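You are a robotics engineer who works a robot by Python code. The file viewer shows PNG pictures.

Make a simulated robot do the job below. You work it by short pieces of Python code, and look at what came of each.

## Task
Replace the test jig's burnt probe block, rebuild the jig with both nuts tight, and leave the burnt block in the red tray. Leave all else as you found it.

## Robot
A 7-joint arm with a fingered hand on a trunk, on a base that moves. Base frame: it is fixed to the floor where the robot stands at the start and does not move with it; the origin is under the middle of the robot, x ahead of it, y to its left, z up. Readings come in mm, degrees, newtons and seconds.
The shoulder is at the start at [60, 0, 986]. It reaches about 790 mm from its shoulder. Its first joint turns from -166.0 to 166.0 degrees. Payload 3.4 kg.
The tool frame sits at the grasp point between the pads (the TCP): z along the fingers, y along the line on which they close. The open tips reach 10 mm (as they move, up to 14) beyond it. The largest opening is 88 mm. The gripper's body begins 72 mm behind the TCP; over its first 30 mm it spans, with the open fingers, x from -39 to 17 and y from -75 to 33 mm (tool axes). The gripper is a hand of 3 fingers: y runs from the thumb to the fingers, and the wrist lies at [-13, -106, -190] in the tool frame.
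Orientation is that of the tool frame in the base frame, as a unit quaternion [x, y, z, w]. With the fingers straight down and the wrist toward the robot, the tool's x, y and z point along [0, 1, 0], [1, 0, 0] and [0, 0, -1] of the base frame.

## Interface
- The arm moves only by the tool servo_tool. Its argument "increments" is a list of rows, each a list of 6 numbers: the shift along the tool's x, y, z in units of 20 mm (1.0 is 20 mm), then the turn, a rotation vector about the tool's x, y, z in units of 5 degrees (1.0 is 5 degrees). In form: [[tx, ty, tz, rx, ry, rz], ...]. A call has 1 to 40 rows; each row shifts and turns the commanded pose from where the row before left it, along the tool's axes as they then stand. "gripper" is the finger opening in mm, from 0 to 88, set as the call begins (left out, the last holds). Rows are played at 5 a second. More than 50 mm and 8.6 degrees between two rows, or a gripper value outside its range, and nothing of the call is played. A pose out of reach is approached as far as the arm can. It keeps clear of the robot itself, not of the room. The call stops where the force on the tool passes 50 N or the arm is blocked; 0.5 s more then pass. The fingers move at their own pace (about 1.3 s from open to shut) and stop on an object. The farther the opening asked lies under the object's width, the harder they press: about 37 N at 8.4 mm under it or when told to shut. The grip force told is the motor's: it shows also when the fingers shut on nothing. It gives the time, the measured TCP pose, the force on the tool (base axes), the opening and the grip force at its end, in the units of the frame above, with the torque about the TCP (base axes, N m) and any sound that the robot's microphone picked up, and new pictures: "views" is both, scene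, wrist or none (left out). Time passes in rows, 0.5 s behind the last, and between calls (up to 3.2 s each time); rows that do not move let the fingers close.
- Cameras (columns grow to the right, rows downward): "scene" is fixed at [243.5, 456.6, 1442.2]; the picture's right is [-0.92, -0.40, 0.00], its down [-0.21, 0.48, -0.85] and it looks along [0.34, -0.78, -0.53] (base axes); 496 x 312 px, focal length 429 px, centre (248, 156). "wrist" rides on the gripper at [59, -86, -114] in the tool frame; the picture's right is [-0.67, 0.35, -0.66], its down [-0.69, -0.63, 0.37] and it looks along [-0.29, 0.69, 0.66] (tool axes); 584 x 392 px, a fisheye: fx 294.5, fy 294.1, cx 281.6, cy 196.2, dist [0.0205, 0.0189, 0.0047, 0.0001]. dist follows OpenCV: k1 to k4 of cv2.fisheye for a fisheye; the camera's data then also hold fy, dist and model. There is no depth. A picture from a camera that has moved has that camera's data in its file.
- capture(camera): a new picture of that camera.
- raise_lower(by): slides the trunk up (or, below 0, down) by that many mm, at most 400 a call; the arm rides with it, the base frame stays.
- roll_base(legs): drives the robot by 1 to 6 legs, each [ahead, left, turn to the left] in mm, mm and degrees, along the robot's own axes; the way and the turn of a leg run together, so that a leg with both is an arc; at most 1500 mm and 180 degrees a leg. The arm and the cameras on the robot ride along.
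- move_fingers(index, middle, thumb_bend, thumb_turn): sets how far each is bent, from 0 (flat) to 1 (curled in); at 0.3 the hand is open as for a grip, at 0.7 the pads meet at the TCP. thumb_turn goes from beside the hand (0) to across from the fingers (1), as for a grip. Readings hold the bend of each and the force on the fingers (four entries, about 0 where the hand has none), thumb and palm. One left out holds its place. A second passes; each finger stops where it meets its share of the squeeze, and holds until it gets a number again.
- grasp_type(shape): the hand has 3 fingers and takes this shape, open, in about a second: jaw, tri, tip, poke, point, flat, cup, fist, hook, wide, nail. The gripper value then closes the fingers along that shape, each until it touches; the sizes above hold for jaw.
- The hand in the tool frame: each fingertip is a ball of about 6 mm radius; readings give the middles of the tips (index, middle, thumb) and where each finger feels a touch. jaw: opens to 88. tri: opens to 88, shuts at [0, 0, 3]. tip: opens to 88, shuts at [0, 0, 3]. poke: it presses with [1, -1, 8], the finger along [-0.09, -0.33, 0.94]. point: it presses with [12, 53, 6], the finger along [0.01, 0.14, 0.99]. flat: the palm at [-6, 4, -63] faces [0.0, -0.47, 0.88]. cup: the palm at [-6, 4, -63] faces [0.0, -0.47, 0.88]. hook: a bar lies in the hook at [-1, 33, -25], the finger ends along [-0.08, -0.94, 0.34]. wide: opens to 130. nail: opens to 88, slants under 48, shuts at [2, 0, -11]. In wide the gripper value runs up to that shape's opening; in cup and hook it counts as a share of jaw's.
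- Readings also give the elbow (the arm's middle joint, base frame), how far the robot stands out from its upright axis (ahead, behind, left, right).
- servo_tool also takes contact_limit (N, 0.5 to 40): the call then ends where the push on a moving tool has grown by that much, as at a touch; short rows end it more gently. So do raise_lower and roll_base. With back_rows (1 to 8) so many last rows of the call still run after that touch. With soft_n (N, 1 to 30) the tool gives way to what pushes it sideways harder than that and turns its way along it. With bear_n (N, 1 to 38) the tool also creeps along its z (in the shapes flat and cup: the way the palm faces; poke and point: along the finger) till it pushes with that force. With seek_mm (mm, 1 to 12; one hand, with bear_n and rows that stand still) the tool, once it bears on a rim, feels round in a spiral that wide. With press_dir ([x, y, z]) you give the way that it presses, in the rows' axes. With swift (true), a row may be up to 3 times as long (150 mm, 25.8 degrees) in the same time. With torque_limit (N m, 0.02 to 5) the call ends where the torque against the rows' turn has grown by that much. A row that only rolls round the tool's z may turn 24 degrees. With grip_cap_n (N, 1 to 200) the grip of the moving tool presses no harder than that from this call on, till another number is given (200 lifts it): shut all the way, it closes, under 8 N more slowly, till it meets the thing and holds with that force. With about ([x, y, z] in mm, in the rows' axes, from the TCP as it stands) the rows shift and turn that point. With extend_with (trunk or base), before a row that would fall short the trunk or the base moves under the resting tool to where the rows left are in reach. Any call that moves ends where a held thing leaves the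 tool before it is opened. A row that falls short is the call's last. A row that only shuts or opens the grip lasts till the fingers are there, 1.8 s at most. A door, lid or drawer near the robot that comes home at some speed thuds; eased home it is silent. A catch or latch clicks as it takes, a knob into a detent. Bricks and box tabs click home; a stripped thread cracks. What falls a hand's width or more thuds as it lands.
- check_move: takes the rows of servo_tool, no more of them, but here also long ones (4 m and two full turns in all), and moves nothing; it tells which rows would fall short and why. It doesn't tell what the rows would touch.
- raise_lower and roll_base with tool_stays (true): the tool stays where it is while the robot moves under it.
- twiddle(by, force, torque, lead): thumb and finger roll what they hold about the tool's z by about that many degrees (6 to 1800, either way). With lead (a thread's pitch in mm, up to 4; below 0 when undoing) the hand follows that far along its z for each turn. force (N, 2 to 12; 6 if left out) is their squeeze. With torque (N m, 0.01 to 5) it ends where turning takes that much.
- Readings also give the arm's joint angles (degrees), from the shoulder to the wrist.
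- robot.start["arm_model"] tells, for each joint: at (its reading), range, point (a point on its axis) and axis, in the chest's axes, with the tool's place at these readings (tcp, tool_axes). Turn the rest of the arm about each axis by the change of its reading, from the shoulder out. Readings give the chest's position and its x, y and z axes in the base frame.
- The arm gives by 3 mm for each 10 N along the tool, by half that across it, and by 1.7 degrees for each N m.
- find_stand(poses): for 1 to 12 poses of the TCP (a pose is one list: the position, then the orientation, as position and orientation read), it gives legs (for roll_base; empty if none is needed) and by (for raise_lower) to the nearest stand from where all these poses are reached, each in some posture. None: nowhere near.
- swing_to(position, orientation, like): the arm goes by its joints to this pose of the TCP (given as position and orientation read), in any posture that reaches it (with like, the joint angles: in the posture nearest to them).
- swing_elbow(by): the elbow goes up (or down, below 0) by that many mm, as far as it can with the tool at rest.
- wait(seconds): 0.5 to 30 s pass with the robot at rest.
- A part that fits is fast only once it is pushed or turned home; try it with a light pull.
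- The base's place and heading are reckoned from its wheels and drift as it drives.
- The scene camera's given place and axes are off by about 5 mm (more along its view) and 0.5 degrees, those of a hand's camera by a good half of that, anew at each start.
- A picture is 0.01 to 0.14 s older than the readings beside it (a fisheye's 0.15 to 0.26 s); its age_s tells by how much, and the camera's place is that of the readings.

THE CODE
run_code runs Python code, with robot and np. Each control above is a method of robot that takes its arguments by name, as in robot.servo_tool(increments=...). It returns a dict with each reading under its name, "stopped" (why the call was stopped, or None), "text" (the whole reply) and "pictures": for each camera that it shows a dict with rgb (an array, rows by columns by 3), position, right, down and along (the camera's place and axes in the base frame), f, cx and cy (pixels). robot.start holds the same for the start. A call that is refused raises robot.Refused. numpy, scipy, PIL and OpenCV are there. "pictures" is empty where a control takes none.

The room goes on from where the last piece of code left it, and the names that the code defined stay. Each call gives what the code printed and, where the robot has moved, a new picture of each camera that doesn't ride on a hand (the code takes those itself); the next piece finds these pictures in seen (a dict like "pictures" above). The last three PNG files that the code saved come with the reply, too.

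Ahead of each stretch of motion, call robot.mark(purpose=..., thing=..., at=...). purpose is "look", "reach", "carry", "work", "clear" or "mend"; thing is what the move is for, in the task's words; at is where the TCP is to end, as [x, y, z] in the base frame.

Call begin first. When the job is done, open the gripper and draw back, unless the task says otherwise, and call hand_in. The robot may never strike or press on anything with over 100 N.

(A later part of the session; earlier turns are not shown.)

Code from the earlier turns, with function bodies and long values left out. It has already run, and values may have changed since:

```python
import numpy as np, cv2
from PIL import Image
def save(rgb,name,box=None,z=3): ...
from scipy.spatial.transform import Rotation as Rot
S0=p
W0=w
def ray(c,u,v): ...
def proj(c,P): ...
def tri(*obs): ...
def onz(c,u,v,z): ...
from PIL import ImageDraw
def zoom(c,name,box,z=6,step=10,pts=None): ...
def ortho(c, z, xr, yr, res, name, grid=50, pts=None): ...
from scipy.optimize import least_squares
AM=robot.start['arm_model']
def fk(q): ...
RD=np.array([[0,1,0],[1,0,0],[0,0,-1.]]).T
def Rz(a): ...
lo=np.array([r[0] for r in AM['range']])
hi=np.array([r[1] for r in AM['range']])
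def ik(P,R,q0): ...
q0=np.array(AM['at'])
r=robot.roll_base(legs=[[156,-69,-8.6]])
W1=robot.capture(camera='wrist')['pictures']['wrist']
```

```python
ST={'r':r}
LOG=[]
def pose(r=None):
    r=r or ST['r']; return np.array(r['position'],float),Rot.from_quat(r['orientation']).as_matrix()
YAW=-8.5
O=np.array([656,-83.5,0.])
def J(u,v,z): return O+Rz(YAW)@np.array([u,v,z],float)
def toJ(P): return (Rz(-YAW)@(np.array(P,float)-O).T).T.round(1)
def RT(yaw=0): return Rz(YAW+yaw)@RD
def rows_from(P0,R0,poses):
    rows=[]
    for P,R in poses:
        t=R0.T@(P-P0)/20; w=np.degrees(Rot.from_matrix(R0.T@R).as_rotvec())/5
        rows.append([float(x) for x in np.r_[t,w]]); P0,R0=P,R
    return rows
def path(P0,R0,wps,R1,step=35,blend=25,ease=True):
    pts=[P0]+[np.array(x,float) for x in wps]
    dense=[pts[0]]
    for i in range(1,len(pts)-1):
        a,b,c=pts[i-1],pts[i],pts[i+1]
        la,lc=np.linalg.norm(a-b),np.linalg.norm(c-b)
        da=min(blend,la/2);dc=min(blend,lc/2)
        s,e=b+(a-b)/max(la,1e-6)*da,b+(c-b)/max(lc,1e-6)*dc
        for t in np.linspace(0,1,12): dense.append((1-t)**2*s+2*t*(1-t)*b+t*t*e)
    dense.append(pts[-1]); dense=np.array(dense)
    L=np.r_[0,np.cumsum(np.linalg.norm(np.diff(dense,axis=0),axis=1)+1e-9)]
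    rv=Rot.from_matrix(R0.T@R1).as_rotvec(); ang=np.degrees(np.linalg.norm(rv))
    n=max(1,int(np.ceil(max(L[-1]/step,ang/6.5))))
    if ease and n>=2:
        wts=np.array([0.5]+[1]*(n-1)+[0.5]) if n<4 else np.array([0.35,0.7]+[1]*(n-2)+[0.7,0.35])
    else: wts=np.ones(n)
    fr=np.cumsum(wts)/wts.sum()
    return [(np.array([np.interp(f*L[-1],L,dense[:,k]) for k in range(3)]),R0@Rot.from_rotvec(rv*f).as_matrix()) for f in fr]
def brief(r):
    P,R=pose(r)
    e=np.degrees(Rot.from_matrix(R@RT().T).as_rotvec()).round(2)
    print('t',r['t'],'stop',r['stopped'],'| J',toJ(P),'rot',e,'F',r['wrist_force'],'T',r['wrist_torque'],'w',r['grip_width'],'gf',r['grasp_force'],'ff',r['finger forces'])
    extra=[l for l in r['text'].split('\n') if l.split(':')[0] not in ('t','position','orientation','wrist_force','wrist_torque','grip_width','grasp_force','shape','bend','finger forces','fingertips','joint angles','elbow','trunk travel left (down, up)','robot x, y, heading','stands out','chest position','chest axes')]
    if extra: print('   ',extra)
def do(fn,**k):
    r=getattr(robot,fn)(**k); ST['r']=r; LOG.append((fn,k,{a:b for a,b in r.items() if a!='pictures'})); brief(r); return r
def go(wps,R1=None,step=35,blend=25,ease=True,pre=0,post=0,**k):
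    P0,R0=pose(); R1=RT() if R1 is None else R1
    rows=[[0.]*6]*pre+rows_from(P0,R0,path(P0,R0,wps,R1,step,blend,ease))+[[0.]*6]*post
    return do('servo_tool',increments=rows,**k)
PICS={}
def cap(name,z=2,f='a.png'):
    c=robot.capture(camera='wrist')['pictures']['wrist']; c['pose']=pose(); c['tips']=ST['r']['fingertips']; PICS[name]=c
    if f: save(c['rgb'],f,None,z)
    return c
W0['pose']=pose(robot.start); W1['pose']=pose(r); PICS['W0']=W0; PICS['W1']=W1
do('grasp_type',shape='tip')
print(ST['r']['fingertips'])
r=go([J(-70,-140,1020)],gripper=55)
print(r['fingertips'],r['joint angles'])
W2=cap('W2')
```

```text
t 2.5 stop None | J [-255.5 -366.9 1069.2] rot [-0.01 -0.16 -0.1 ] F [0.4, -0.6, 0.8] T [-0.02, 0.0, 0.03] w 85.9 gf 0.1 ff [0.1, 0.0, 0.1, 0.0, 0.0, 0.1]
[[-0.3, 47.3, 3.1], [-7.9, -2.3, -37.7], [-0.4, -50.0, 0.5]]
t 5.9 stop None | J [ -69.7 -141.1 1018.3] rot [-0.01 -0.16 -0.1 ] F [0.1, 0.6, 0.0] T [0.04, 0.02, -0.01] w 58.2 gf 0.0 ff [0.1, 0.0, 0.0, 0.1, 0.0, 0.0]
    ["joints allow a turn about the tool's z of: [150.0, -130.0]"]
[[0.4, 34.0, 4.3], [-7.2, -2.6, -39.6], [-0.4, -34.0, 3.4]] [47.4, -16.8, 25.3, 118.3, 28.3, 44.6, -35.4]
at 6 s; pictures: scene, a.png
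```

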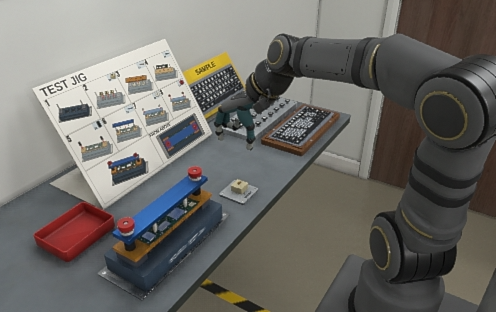

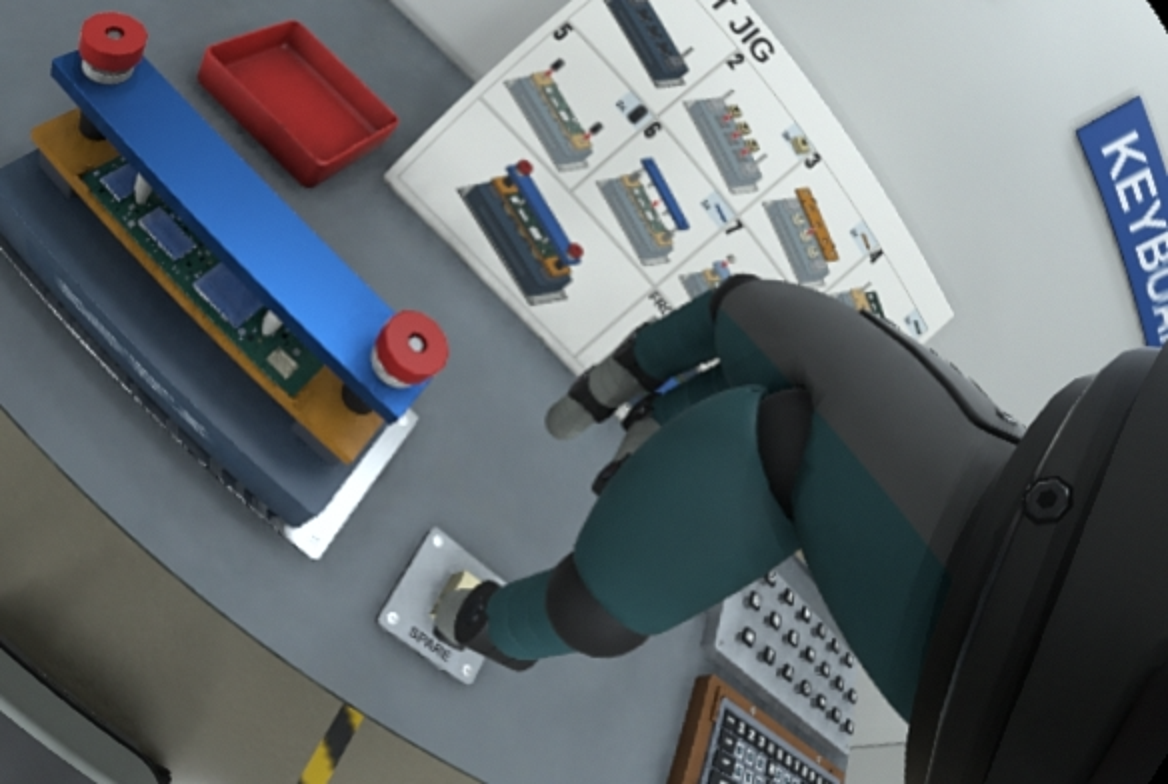

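```python
zoom(W2,'a.png',(130,130,240,290),8)
zoom(W2,'b.png',(0,0,110,120),9)
# rectify the board
def rect(c,P0,ex,ey,w_,h_,res,name):
    a,b=np.meshgrid(np.arange(0,w_,res),np.arange(0,h_,res))
    uv=proj(c,P0+a.ravel()[:,None]*ex+b.ravel()[:,None]*ey).astype(np.float32)
    im=cv2.remap(c['rgb'],uv[:,0].reshape(a.shape),uv[:,1].reshape(a.shape),cv2.INTER_LANCZOS4); Image.fromarray(im).save(name)
ex=Rz(YAW)@np.array([0,-1,0.]); ey=-(Rz(YAW)@np.array([np.sin(np.radians(28.6)),0,np.cos(np.radians(28.6))]))
B0=J(196,0,826)-ey*305
rect(W2,B0,ex,ey,430,310,0.3,'c.png')
print(W2['position'],W2['pose'][1].T@(W2['position']-W2['pose'][0]))
for c in (W0,W1,W2): print(c['pose'][1].T@(c['position']-c['pose'][0]),c['pose'][1].T@c['along'],c['pose'][1].T@c['right'])
```

```text
[ 489.8 -143.4 1132.2] [  57.1227295   -85.58067362 -114.12975982]
[  55.9  -85.3 -113.6] [-0.2862  0.6955  0.6591] [-0.6689  0.3475 -0.6571]
[  57.25741515  -84.6891004  -114.72721858] [-0.2865392   0.69387855  0.66059926] [-0.66949558  0.34826259 -0.65616218]
[  57.1227295   -85.58067362 -114.12975982] [-0.28556552  0.69362847  0.66119876] [-0.66908862  0.34961554 -0.65565828]
at 6 s; pictures: a.png, b.png, c.png
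```

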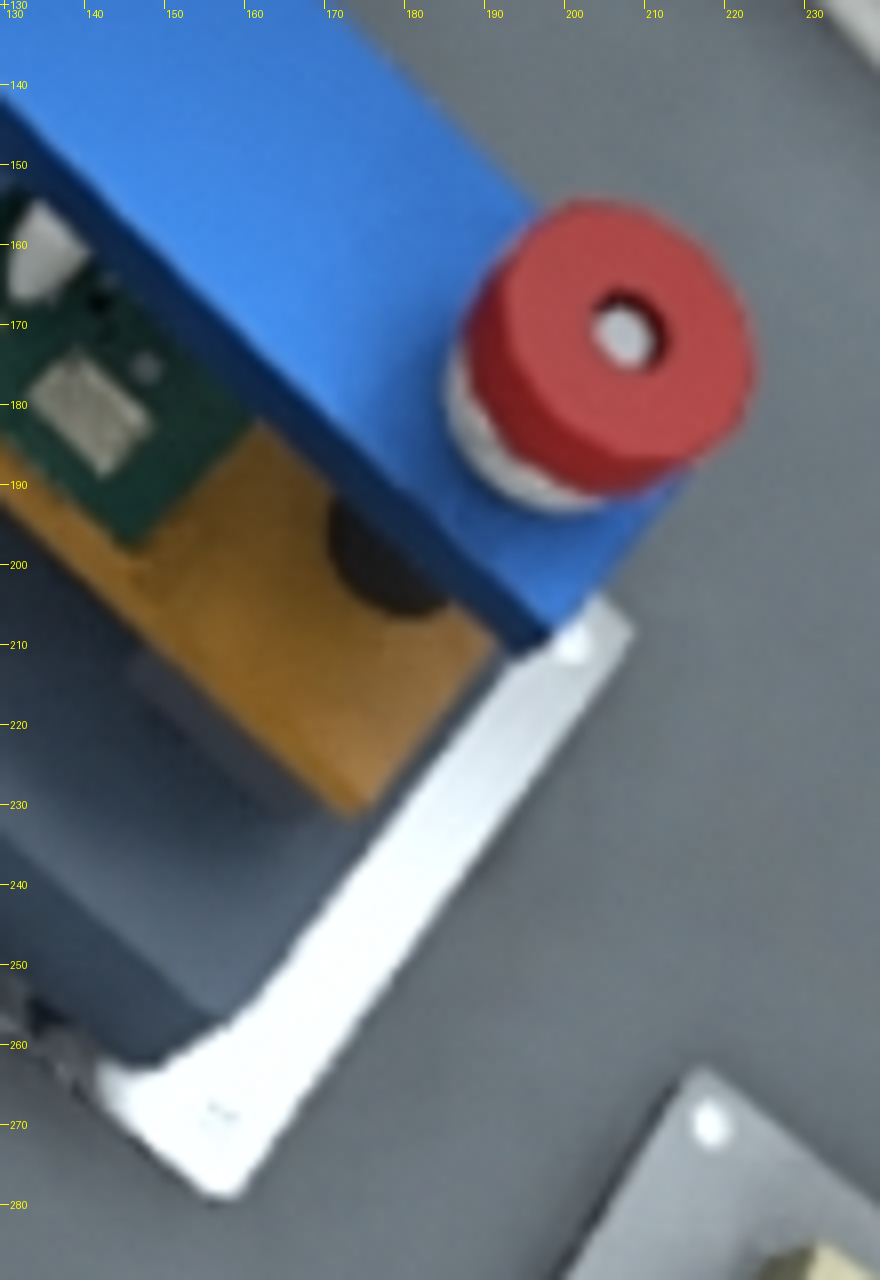

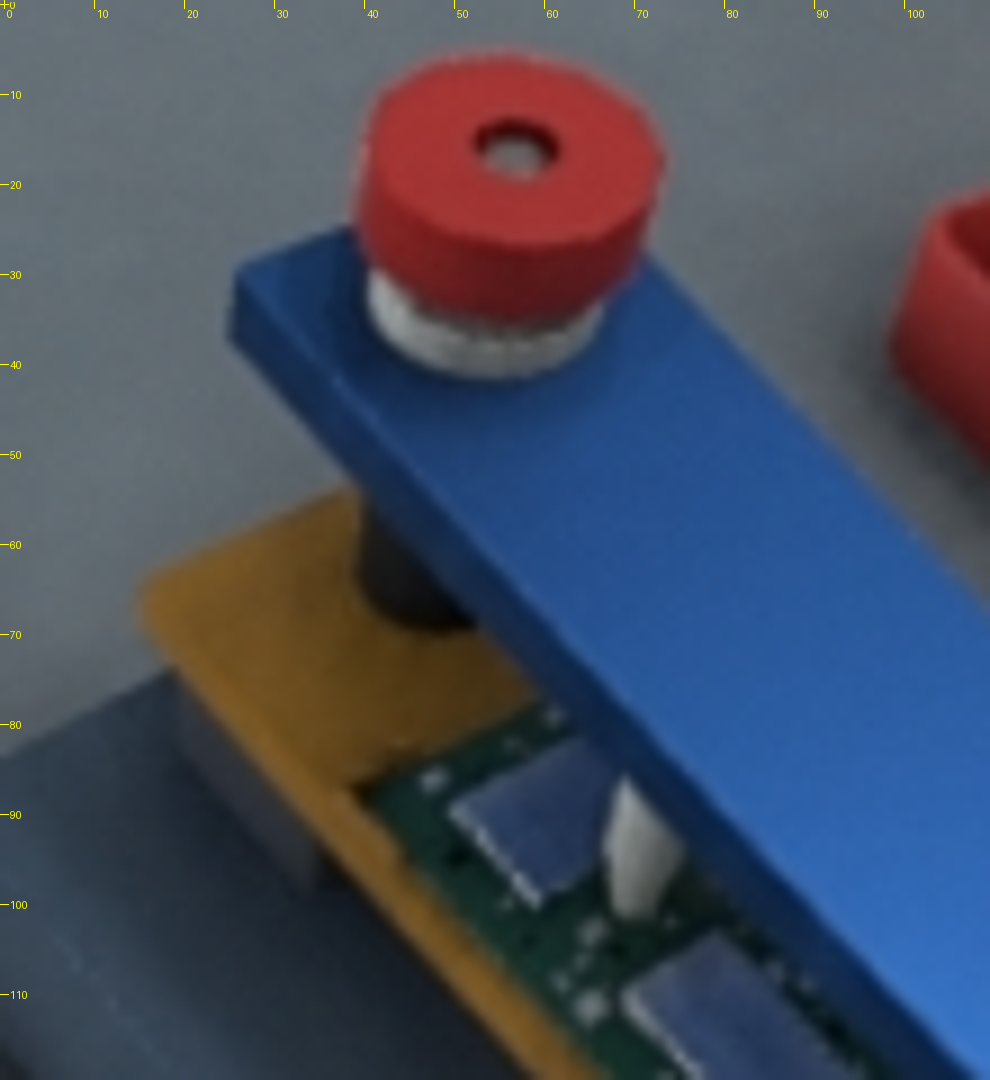

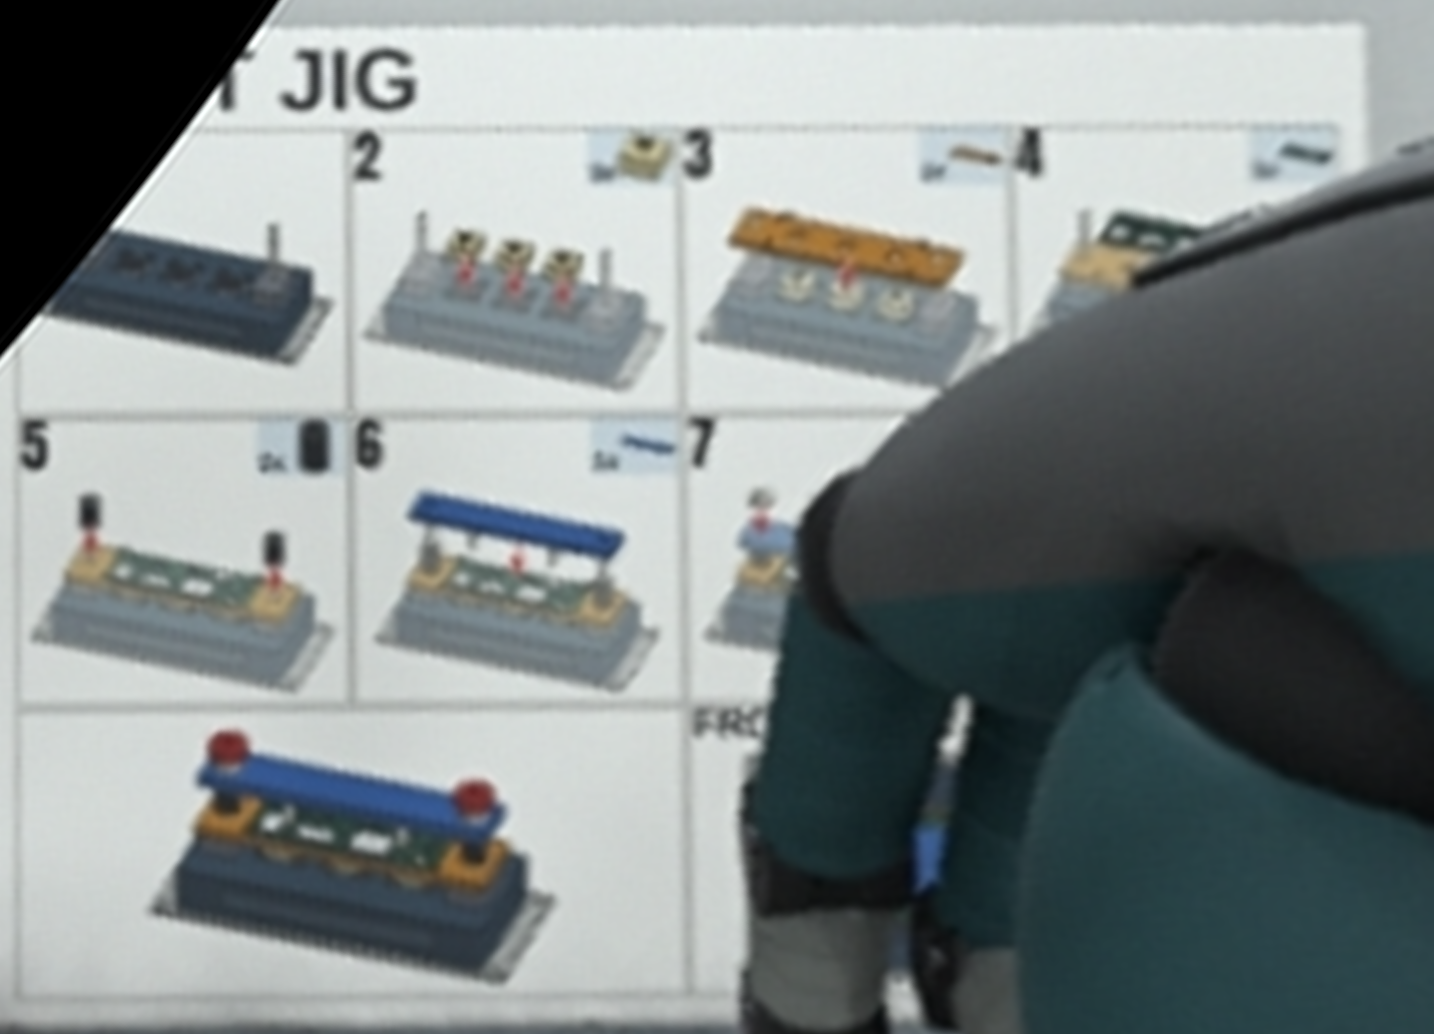

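```python
for c,uv in [(W2,(208.3,170.8)),(W2,(56.8,16.2))]: print(toJ(onz(c,*uv,947)))
print(toJ(tri((W2,208.3,170.8),(S0,194.2,170))[0]),tri((W2,208.3,170.8),(S0,194.2,170),(W0,265.8,48.8)))
print(toJ(tri((W2,56.8,16.2),(S0,125.3,222.6))[0]),tri((W2,56.8,16.2),(S0,125.3,222.6)))
```

```text
[ -1.  -96.8 947. ]
[ -2.8  97.2 947. ]
[ -1.3 -96.7 948.4] (array([ 641. , -179.6,  947. ]), [0.5, 1.2, 0.9])
[ -1.5  97.8 947.3] (array([669. ,  13.4, 947.3]), [1.2, 1.2])
at 6 s; pictures: none, as the robot has not moved
```

```python
r=go([J(-1.3,-97,990),J(-1.3,-97,968)],gripper=48,step=25)
print(r['fingertips'],r['joint angles'])
W3=cap('W3')
c=W3;print(c['pose'][1].T@(c['position']-c['pose'][0]),c['pose'][1].T@c['along'],c['pose'][1].T@c['right'])
def tipsW(c): return np.array([c['pose'][0]+c['pose'][1]@np.array(t) for t in c['tips']])
zoom(W3,'b.png',(190,180,320,330),8,pts=np.vstack([tipsW(W3),J(-1.3,-97,947)]))
for i in range(3):
    c=robot.capture(camera='wrist')['pictures']['wrist']; print(c['position'],c['along'])
```

```text
t 7.9 stop None | J [ -0.  -98.  968.2] rot [-0.09 -0.07 -0.1 ] F [0.0, -0.2, 0.1] T [0.05, 0.0, 0.02] w 47.8 gf 0.0 ff [0.1, 0.0, 0.0, 0.0, 0.1, 0.0]
    ["joints allow a turn about the tool's z of: [0.0, -130.0]"]
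[[-0.3, 29.6, 4.4], [-7.7, -2.5, -39.9], [0.3, -29.6, 2.9]] [46.1, 0.4, 39.8, 112.3, 6.9, 30.9, -11.2]
[  58.85065197  -85.20919354 -113.00621266] [-0.28415836  0.69179515  0.6637211 ] [-0.66930105  0.35258405 -0.65409356]
[ 565.9 -109.3 1081. ] [ 0.6424 -0.3854 -0.6623]
[ 565.9 -109.3 1081. ] [ 0.6424 -0.3854 -0.6623]
[ 565.9 -109.3 1081. ] [ 0.6424 -0.3854 -0.6623]
at 8 s; pictures: scene, a.png, b.png
```

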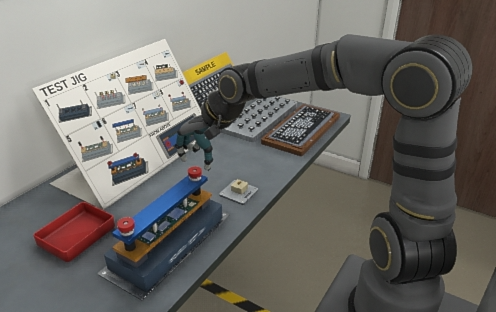

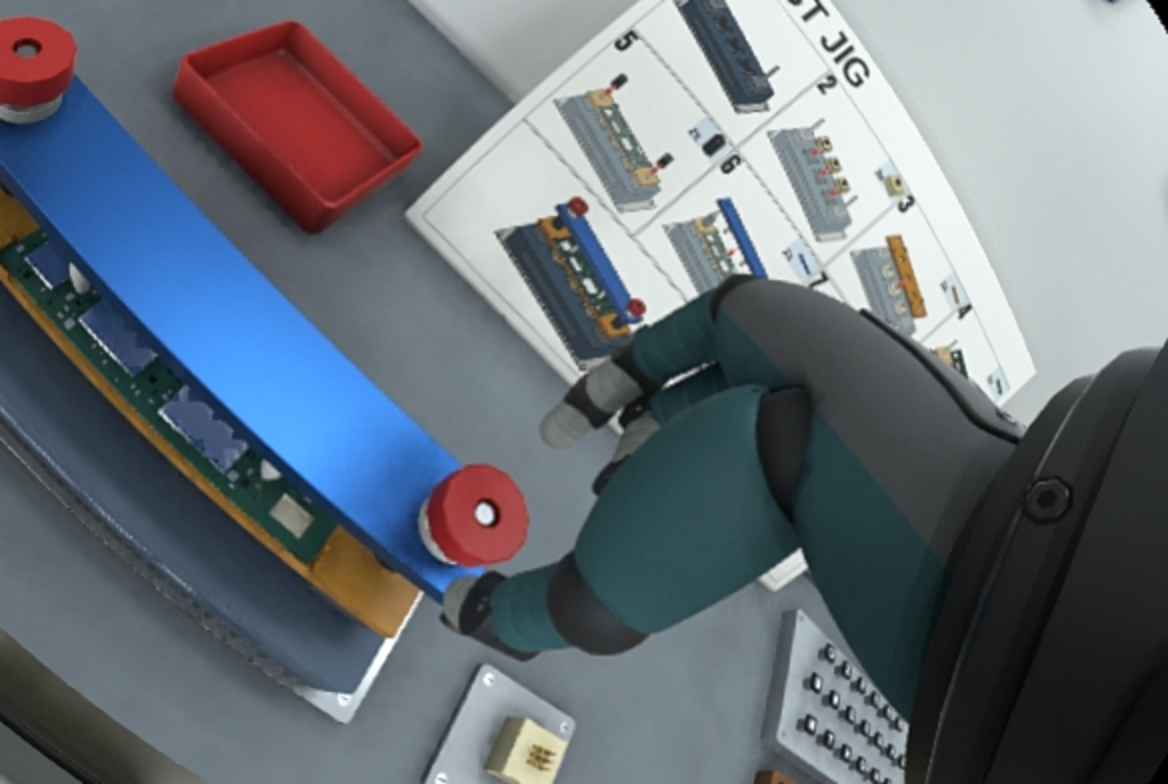

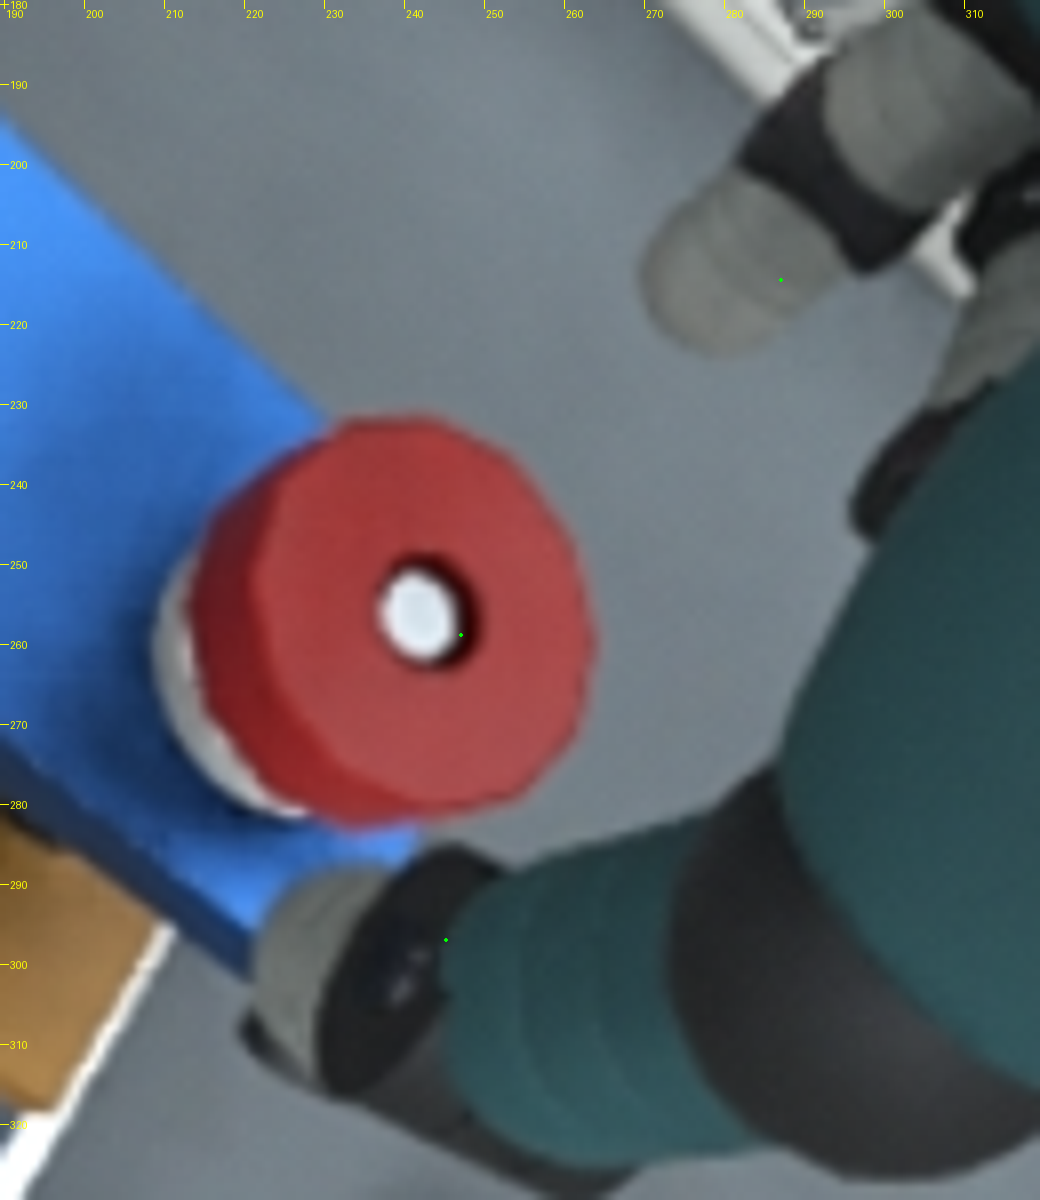

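```python
from scipy.ndimage import map_coordinates
def mont(items,name):
    ims=[]
    for c,box,z in items:
        zoom(c,'tmp_.png',box,z,step=5); ims.append(Image.open('tmp_.png').copy())
    W=sum(i.width for i in ims);H=max(i.height for i in ims); M=Image.new('RGB',(W,H));x=0
    for i in ims: M.paste(i,(x,0));x+=i.width
    import os; os.remove('tmp_.png'); M.save(name)
mont([(W0,(272,168,312,218),11),(W2,(266,185,306,235),11),(W3,(263,185,303,235),11)],'a.png')
mont([(W0,(196,315,236,365),11),(W2,(210,285,250,335),11),(W3,(213,278,253,328),11)],'b.png')
```

```text
at 8 s; pictures: a.png, b.png
```

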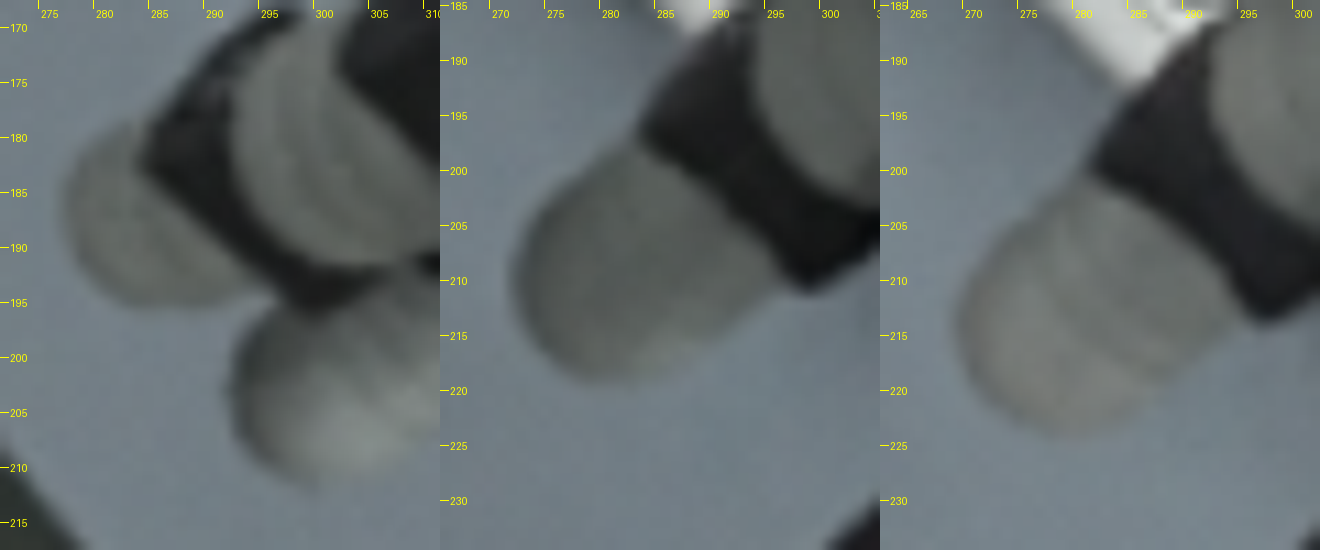

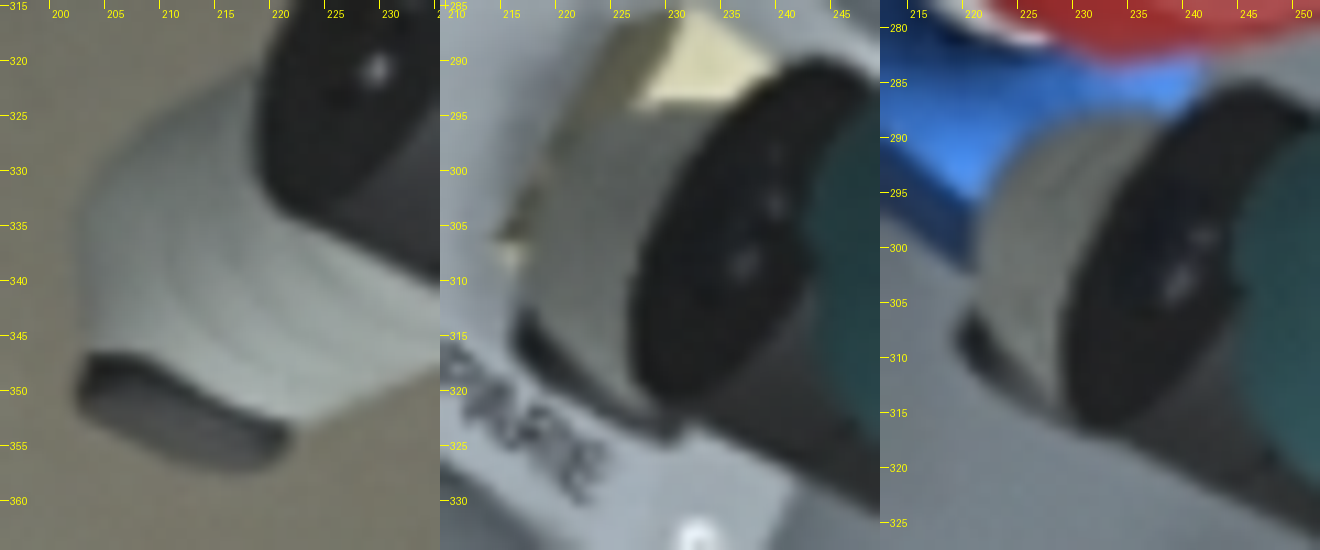

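```python
mont([(W1,(125,0,195,145),7),(W2,(180,255,260,350),7),(W3,(205,325,295,392),6)],'a.png')
mont([(W2,(90,0,210,110),6),(W3,(80,0,220,125),6)],'b.png')
mont([(W3,(0,0,50,70),8),(W1,(370,30,410,70),6),(W2,(455,145,495,185),6),(W3,(495,170,535,210),6),(W1,(275,115,315,155),6)],'c.png')
```

```text
at 8 s; pictures: a.png, b.png, c.png
```

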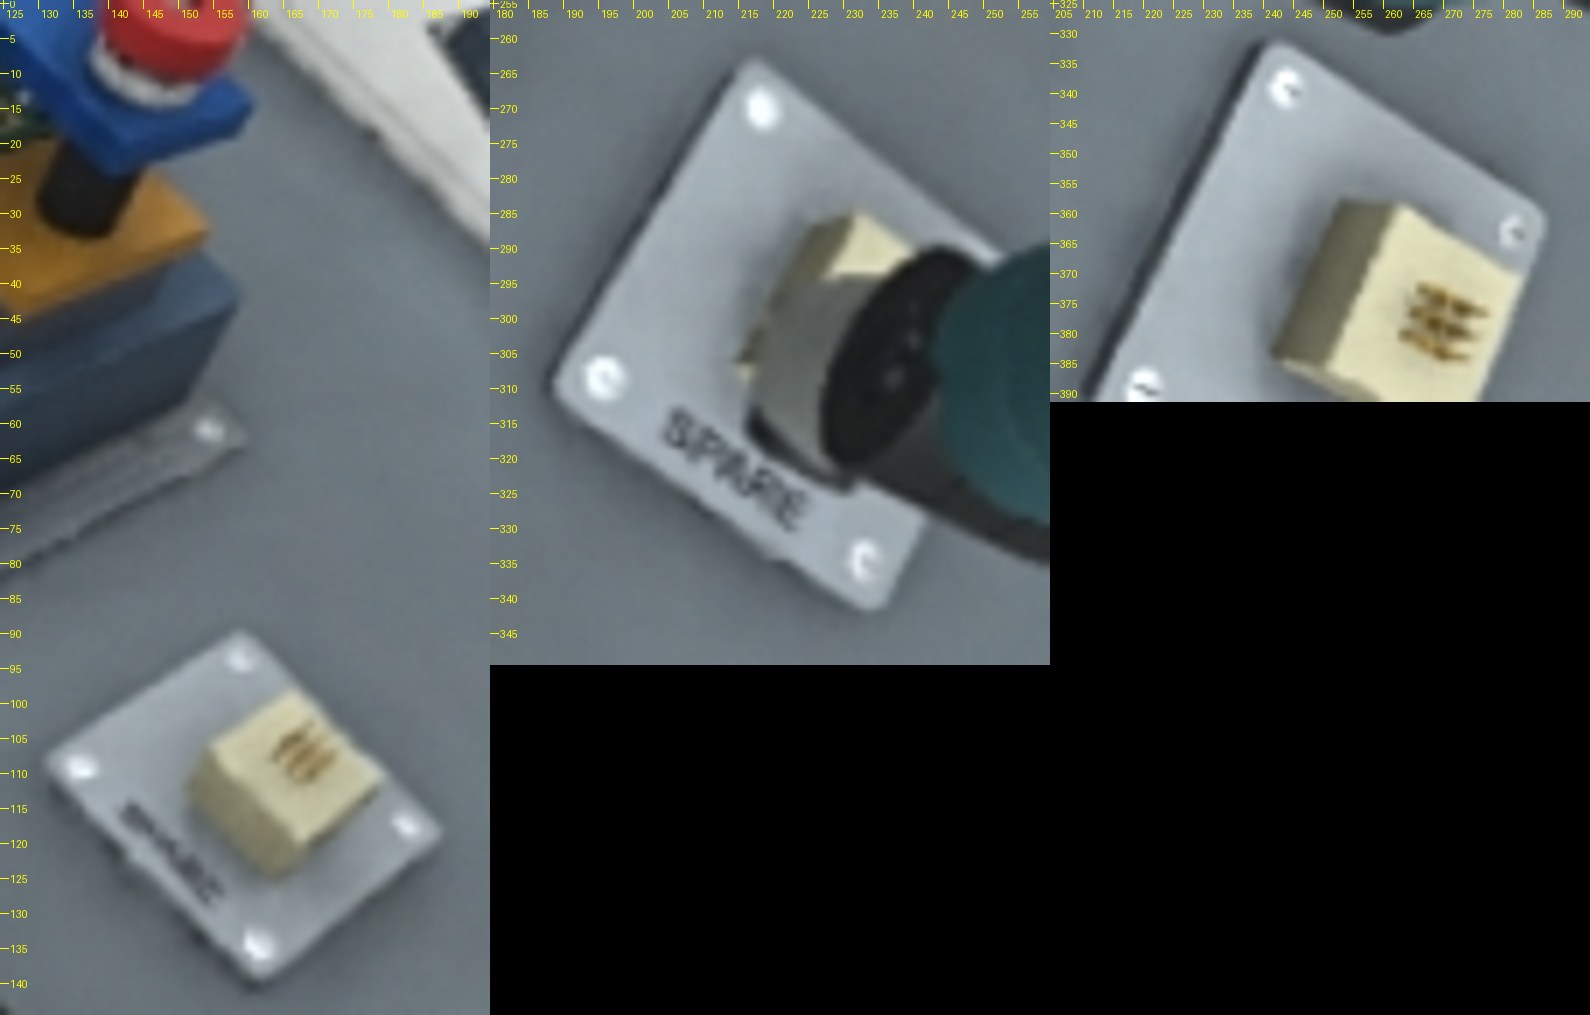

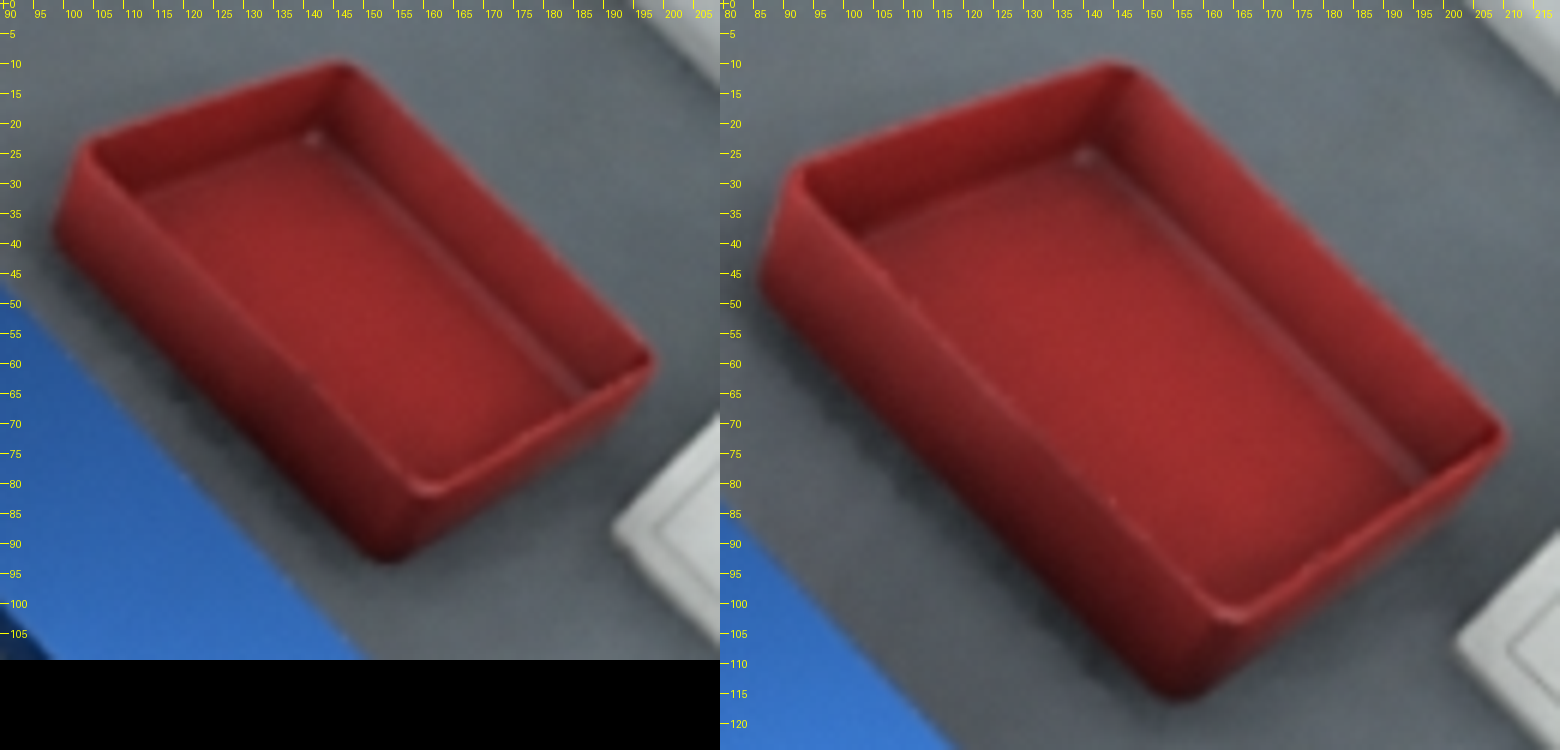

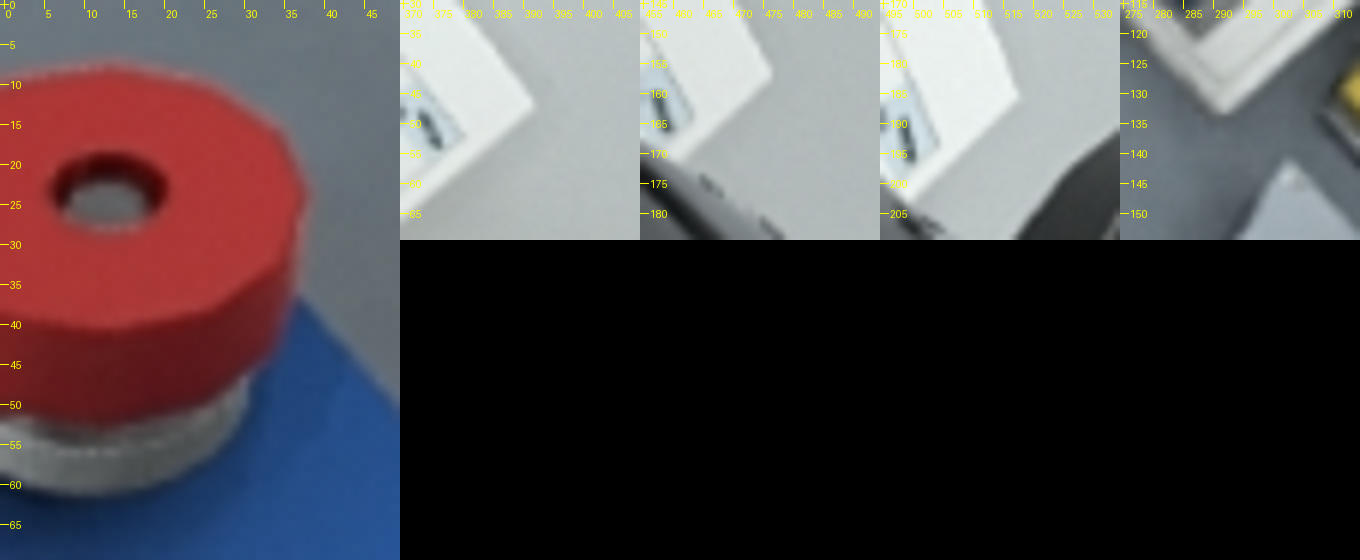

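```python
def camR(c): 
    M=np.array([c['right'],c['down'],c['along']]).T; return Rot.from_matrix(M).as_matrix()
PICS['S0']=S0
def nominal():
    ts=[];Rs=[]
    for k,c in PICS.items():
        if 'pose' in c: ts.append(c['pose'][1].T@(c['position']-c['pose'][0])); Rs.append(c['pose'][1].T@camR(c))
    return np.mean(ts,0),Rot.from_matrix(Rs).mean().as_matrix()
def mkcam(c,P,R):
    d=dict(c); d['position']=P; d['right'],d['down'],d['along']=R.T; return d
def rv(x): return Rot.from_rotvec(np.radians(x)).as_matrix()
OBS={'nutR':{'W0':(265.8,48.8),'W2':(208.3,170.8),'W3':(242.8,256),'S0':(194.2,170)},
'nutL':{'W2':(56.8,16.2),'W3':(13,23.6),'S0':(125.3,222.6)},
'sA':{'W0':(257,125),'W1':(158.7,93.6),'W2':(218.3,270),'W3':(243.8,339),'S0':(222.5,193)},
'sB':{'W0':(241,134.5),'W1':(136,109.2),'W2':(195.8,308.5),'W3':(220.2,389),'S0':(242.3,201.2)},
'sC':{'W0':(260.3,158.5),'W1':(161.3,134.5),'W2':(233,334.5),'S0':(254,188)},
'sD':{'W0':(274,146.5),'W1':(182.5,117.2),'W3':(281.8,363)},
'jFR':{'W0':(250.5,95),'W1':(154.5,61),'W2':(201,209.5)},
'bTR':{'W0':(436.5,104),'W1':(392,46.7),'W2':(475.2,156.7),'W3':(518,185.7),'S0':(164.5,38.5)},
'bBL':{'W2':(191.2,87.3),'W3':(201.5,106.5),'S0':(103,208)},
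'bBR':{'W1':(292,133.7),'S0':(211.5,133)},
'trayIn':{'W2':(141.7,22.3),'W3':(140,25.3)}}
TIPOBS=[((5.7,49.3,2.0),(285.7,186.7),.7),((-9.5,50,2.6),(301,203),.7),((0,34,4.3),(281.4,210),.7),((0,29.6,4.4),(278.9,214.4),.7),
        ((0,-50,.5),(216.3,338),1.3),((0,-34,3),(230.5,307.5),1.3),((0,-29.6,3),(234.5,300.5),1.3)]
def toolprior(c,tn,Rn):
    Rc=camR(c)@Rn.T; Rm=Rot.from_matrix([Rc,c['pose'][1]]).mean().as_matrix()
    Pc=c['position']-Rm@tn
    return (Pc+c['pose'][0])/2,Rm
def BA(verbose=True):
    global MT,MR,LM,CAM,TN,RN
    TN,RN=nominal(); names=sorted({k for o in OBS.values() for k in o}); lms=list(OBS)
    pri={k:(toolprior(PICS[k],TN,RN) if k[0]!='S' else (PICS[k]['position'],camR(PICS[k]))) for k in names}
    L0=np.array([tri(*[(PICS[k],*uv) for k,uv in OBS[l].items()])[0] for l in lms])
    def unpack(x):
        mt=TN+x[:3]; mR=RN@rv(x[3:6]); cams={}
        for i,k in enumerate(names):
            d=x[6+6*i:12+6*i]; P=pri[k][0]+d[:3]; R=rv(d[3:])@pri[k][1]
            cams[k]=mkcam(PICS[k],P,R) if k[0]=='S' else dict(mkcam(PICS[k],P+R@mt,R@mR),tool=(P,R))
        return mt,mR,cams,L0+x[6+6*len(names):].reshape(-1,3)
    def f(x):
        mt,mR,cams,L=unpack(x); res=[x[:3]/3,x[3:6]/0.35]
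        for i,k in enumerate(names):
            d=x[6+6*i:12+6*i]; sp,sr={'S0':(7,.6),'W0':(3,.4)}.get(k,(.6,.13)); res+=[d[:3]/sp,d[3:]/sr]
        ct=mkcam(W0,mt,mR)
        for t,uv,s in TIPOBS: res.append((proj(ct,t)[0]-uv)/s)
        for j,l in enumerate(lms):
            for k,uv in OBS[l].items(): res.append((proj(cams[k],L[j])[0]-uv)/0.5)
        return np.concatenate(res)
    s=least_squares(f,np.zeros(6+6*len(names)+3*len(lms)),loss='soft_l1',f_scale=2)
    MT,MR,CAM,L=unpack(s.x); LM=dict(zip(lms,L))
    if verbose:
        sd=np.sqrt(np.diag(np.linalg.inv(s.jac.T@s.jac)))
        print('mount',MT.round(2),s.x[:6].round(2),sd[:6].round(2),'cost',round(s.cost,1))
        for i,k in enumerate(names): print(k,s.x[6+6*i:12+6*i].round(2),toJ(CAM[k]['tool'][0]) if k[0]!='S' else '')
        for j,l in enumerate(lms): print(l,toJ(L[j]),sd[6+6*len(names)+3*j:][:3].round(1),[round(float(np.linalg.norm(proj(CAM[k],L[j])[0]-uv)),1) for k,uv in OBS[l].items()])
        print('tips',[(proj(mkcam(W0,MT,MR),t)[0]-uv).round(1).tolist() for t,uv,_ in TIPOBS])
BA()
```

```text
mount [  56.27  -81.42 -114.21] [-1.02  3.78 -0.35 -0.28  0.24  0.19] [0.69 0.68 0.97 0.21 0.23 0.19] cost 17.1
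S0 [ 2.82  4.25  1.45 -0.09  0.26  0.02] 
W0 [-0.97  0.9  -0.38 -0.08 -0.02  0.11] [-377.2 -270.2 1068.3]
W1 [ 0.56 -0.56 -0.04 -0.04  0.03 -0.13] [-256.2 -368.1 1068.6]
W2 [-0.55  0.86 -0.09  0.01 -0.08 -0.01] [ -70.6 -140.4 1018.3]
W3 [ 0.02 -0.26  0.14  0.03  0.04 -0.01] [ -0.  -97.4 967.8]
nutR [  4.5 -98.5 944.5] [1.1 0.9 1.5] [0.1, 0.3, 0.2, 0.0]
nutL [  4.3  98.3 944.2] [1.3 1.3 1.7] [0.0, 0.1, 0.3]
sA [   2.3 -193.   825.7] [1.2 1.4 1.7] [0.7, 0.6, 0.1, 0.2, 0.2]
sB [ -53.8 -193.1  825.7] [1.1 1.3 1.5] [0.4, 0.3, 0.3, 0.3, 0.5]
sC [ -53.7 -249.3  826.4] [1.3 1.4 1.6] [0.0, 0.4, 0.0, 0.7]
sD [   2.4 -249.1  826.2] [1.4 1.5 1.6] [0.1, 0.1, 0.1]
jFR [  52.7 -133.   823. ] [1.9 1.3 2.4] [0.2, 0.2, 0.1]
bTR [ 349.1 -418.  1087.5] [3.1 2.5 2.2] [0.1, 0.7, 0.9, 0.4, 0.1]
bBL [1.975e+02 4.000e-01 8.263e+02] [2.7 1.3 2.6] [0.2, 0.4, 0.5]
bBR [ 201.9 -422.1  826. ] [3.4 2.7 3.1] [0.2, 0.2]
trayIn [188.1 125.  855.7] [54.7 23.3 42. ] [0.1, 0.1]
tips [[-0.0, -0.5], [0.3, -0.6], [-0.5, 0.1], [-0.8, 0.8], [1.8, 0.0], [0.5, 0.5], [0.6, -0.3]]
at 8 s; pictures: none, as the robot has not moved
```

```python
def circ(u,v,z,r,n=40): return np.array([J(u+r*np.cos(a),v+r*np.sin(a),z) for a in np.linspace(0,2*np.pi,n,endpoint=False)])
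def rectpts(u0,u1,v0,v1,z,d=3):
    us=np.linspace(u0,u1,int(abs(u1-u0)/d)+2); vs=np.linspace(v0,v1,int(abs(v1-v0)/d)+2)
    return np.array([J(u,v,z) for u in us for v in (v0,v1)]+[J(u,v,z) for v in vs for u in (u0,u1)])
def model(u,v): return np.vstack([circ(u,v,944.4,15),circ(u,v,932.4,15),circ(u,v,922.5,13),circ(u,v,944.4,4.2,16)])
zoom(CAM['W3'],'a.png',(195,220,280,305),11,pts=np.vstack([model(4.5,-98.5),rectpts(4.4-20,4.4+20,-112,112,922.5)]))
zoom(CAM['W2'],'b.png',(10,0,95,85),11,pts=np.vstack([model(4.3,98.3),rectpts(4.4-20,4.4+20,-112,112,922.5)]))
zoom(CAM['S0'],'c.png',(100,155,220,270),9,pts=np.vstack([model(4.3,98.3),model(4.5,-98.5),rectpts(4.4-20,4.4+20,-112,112,922.5)]))
```

```text
at 8 s; pictures: a.png, b.png, c.png
```

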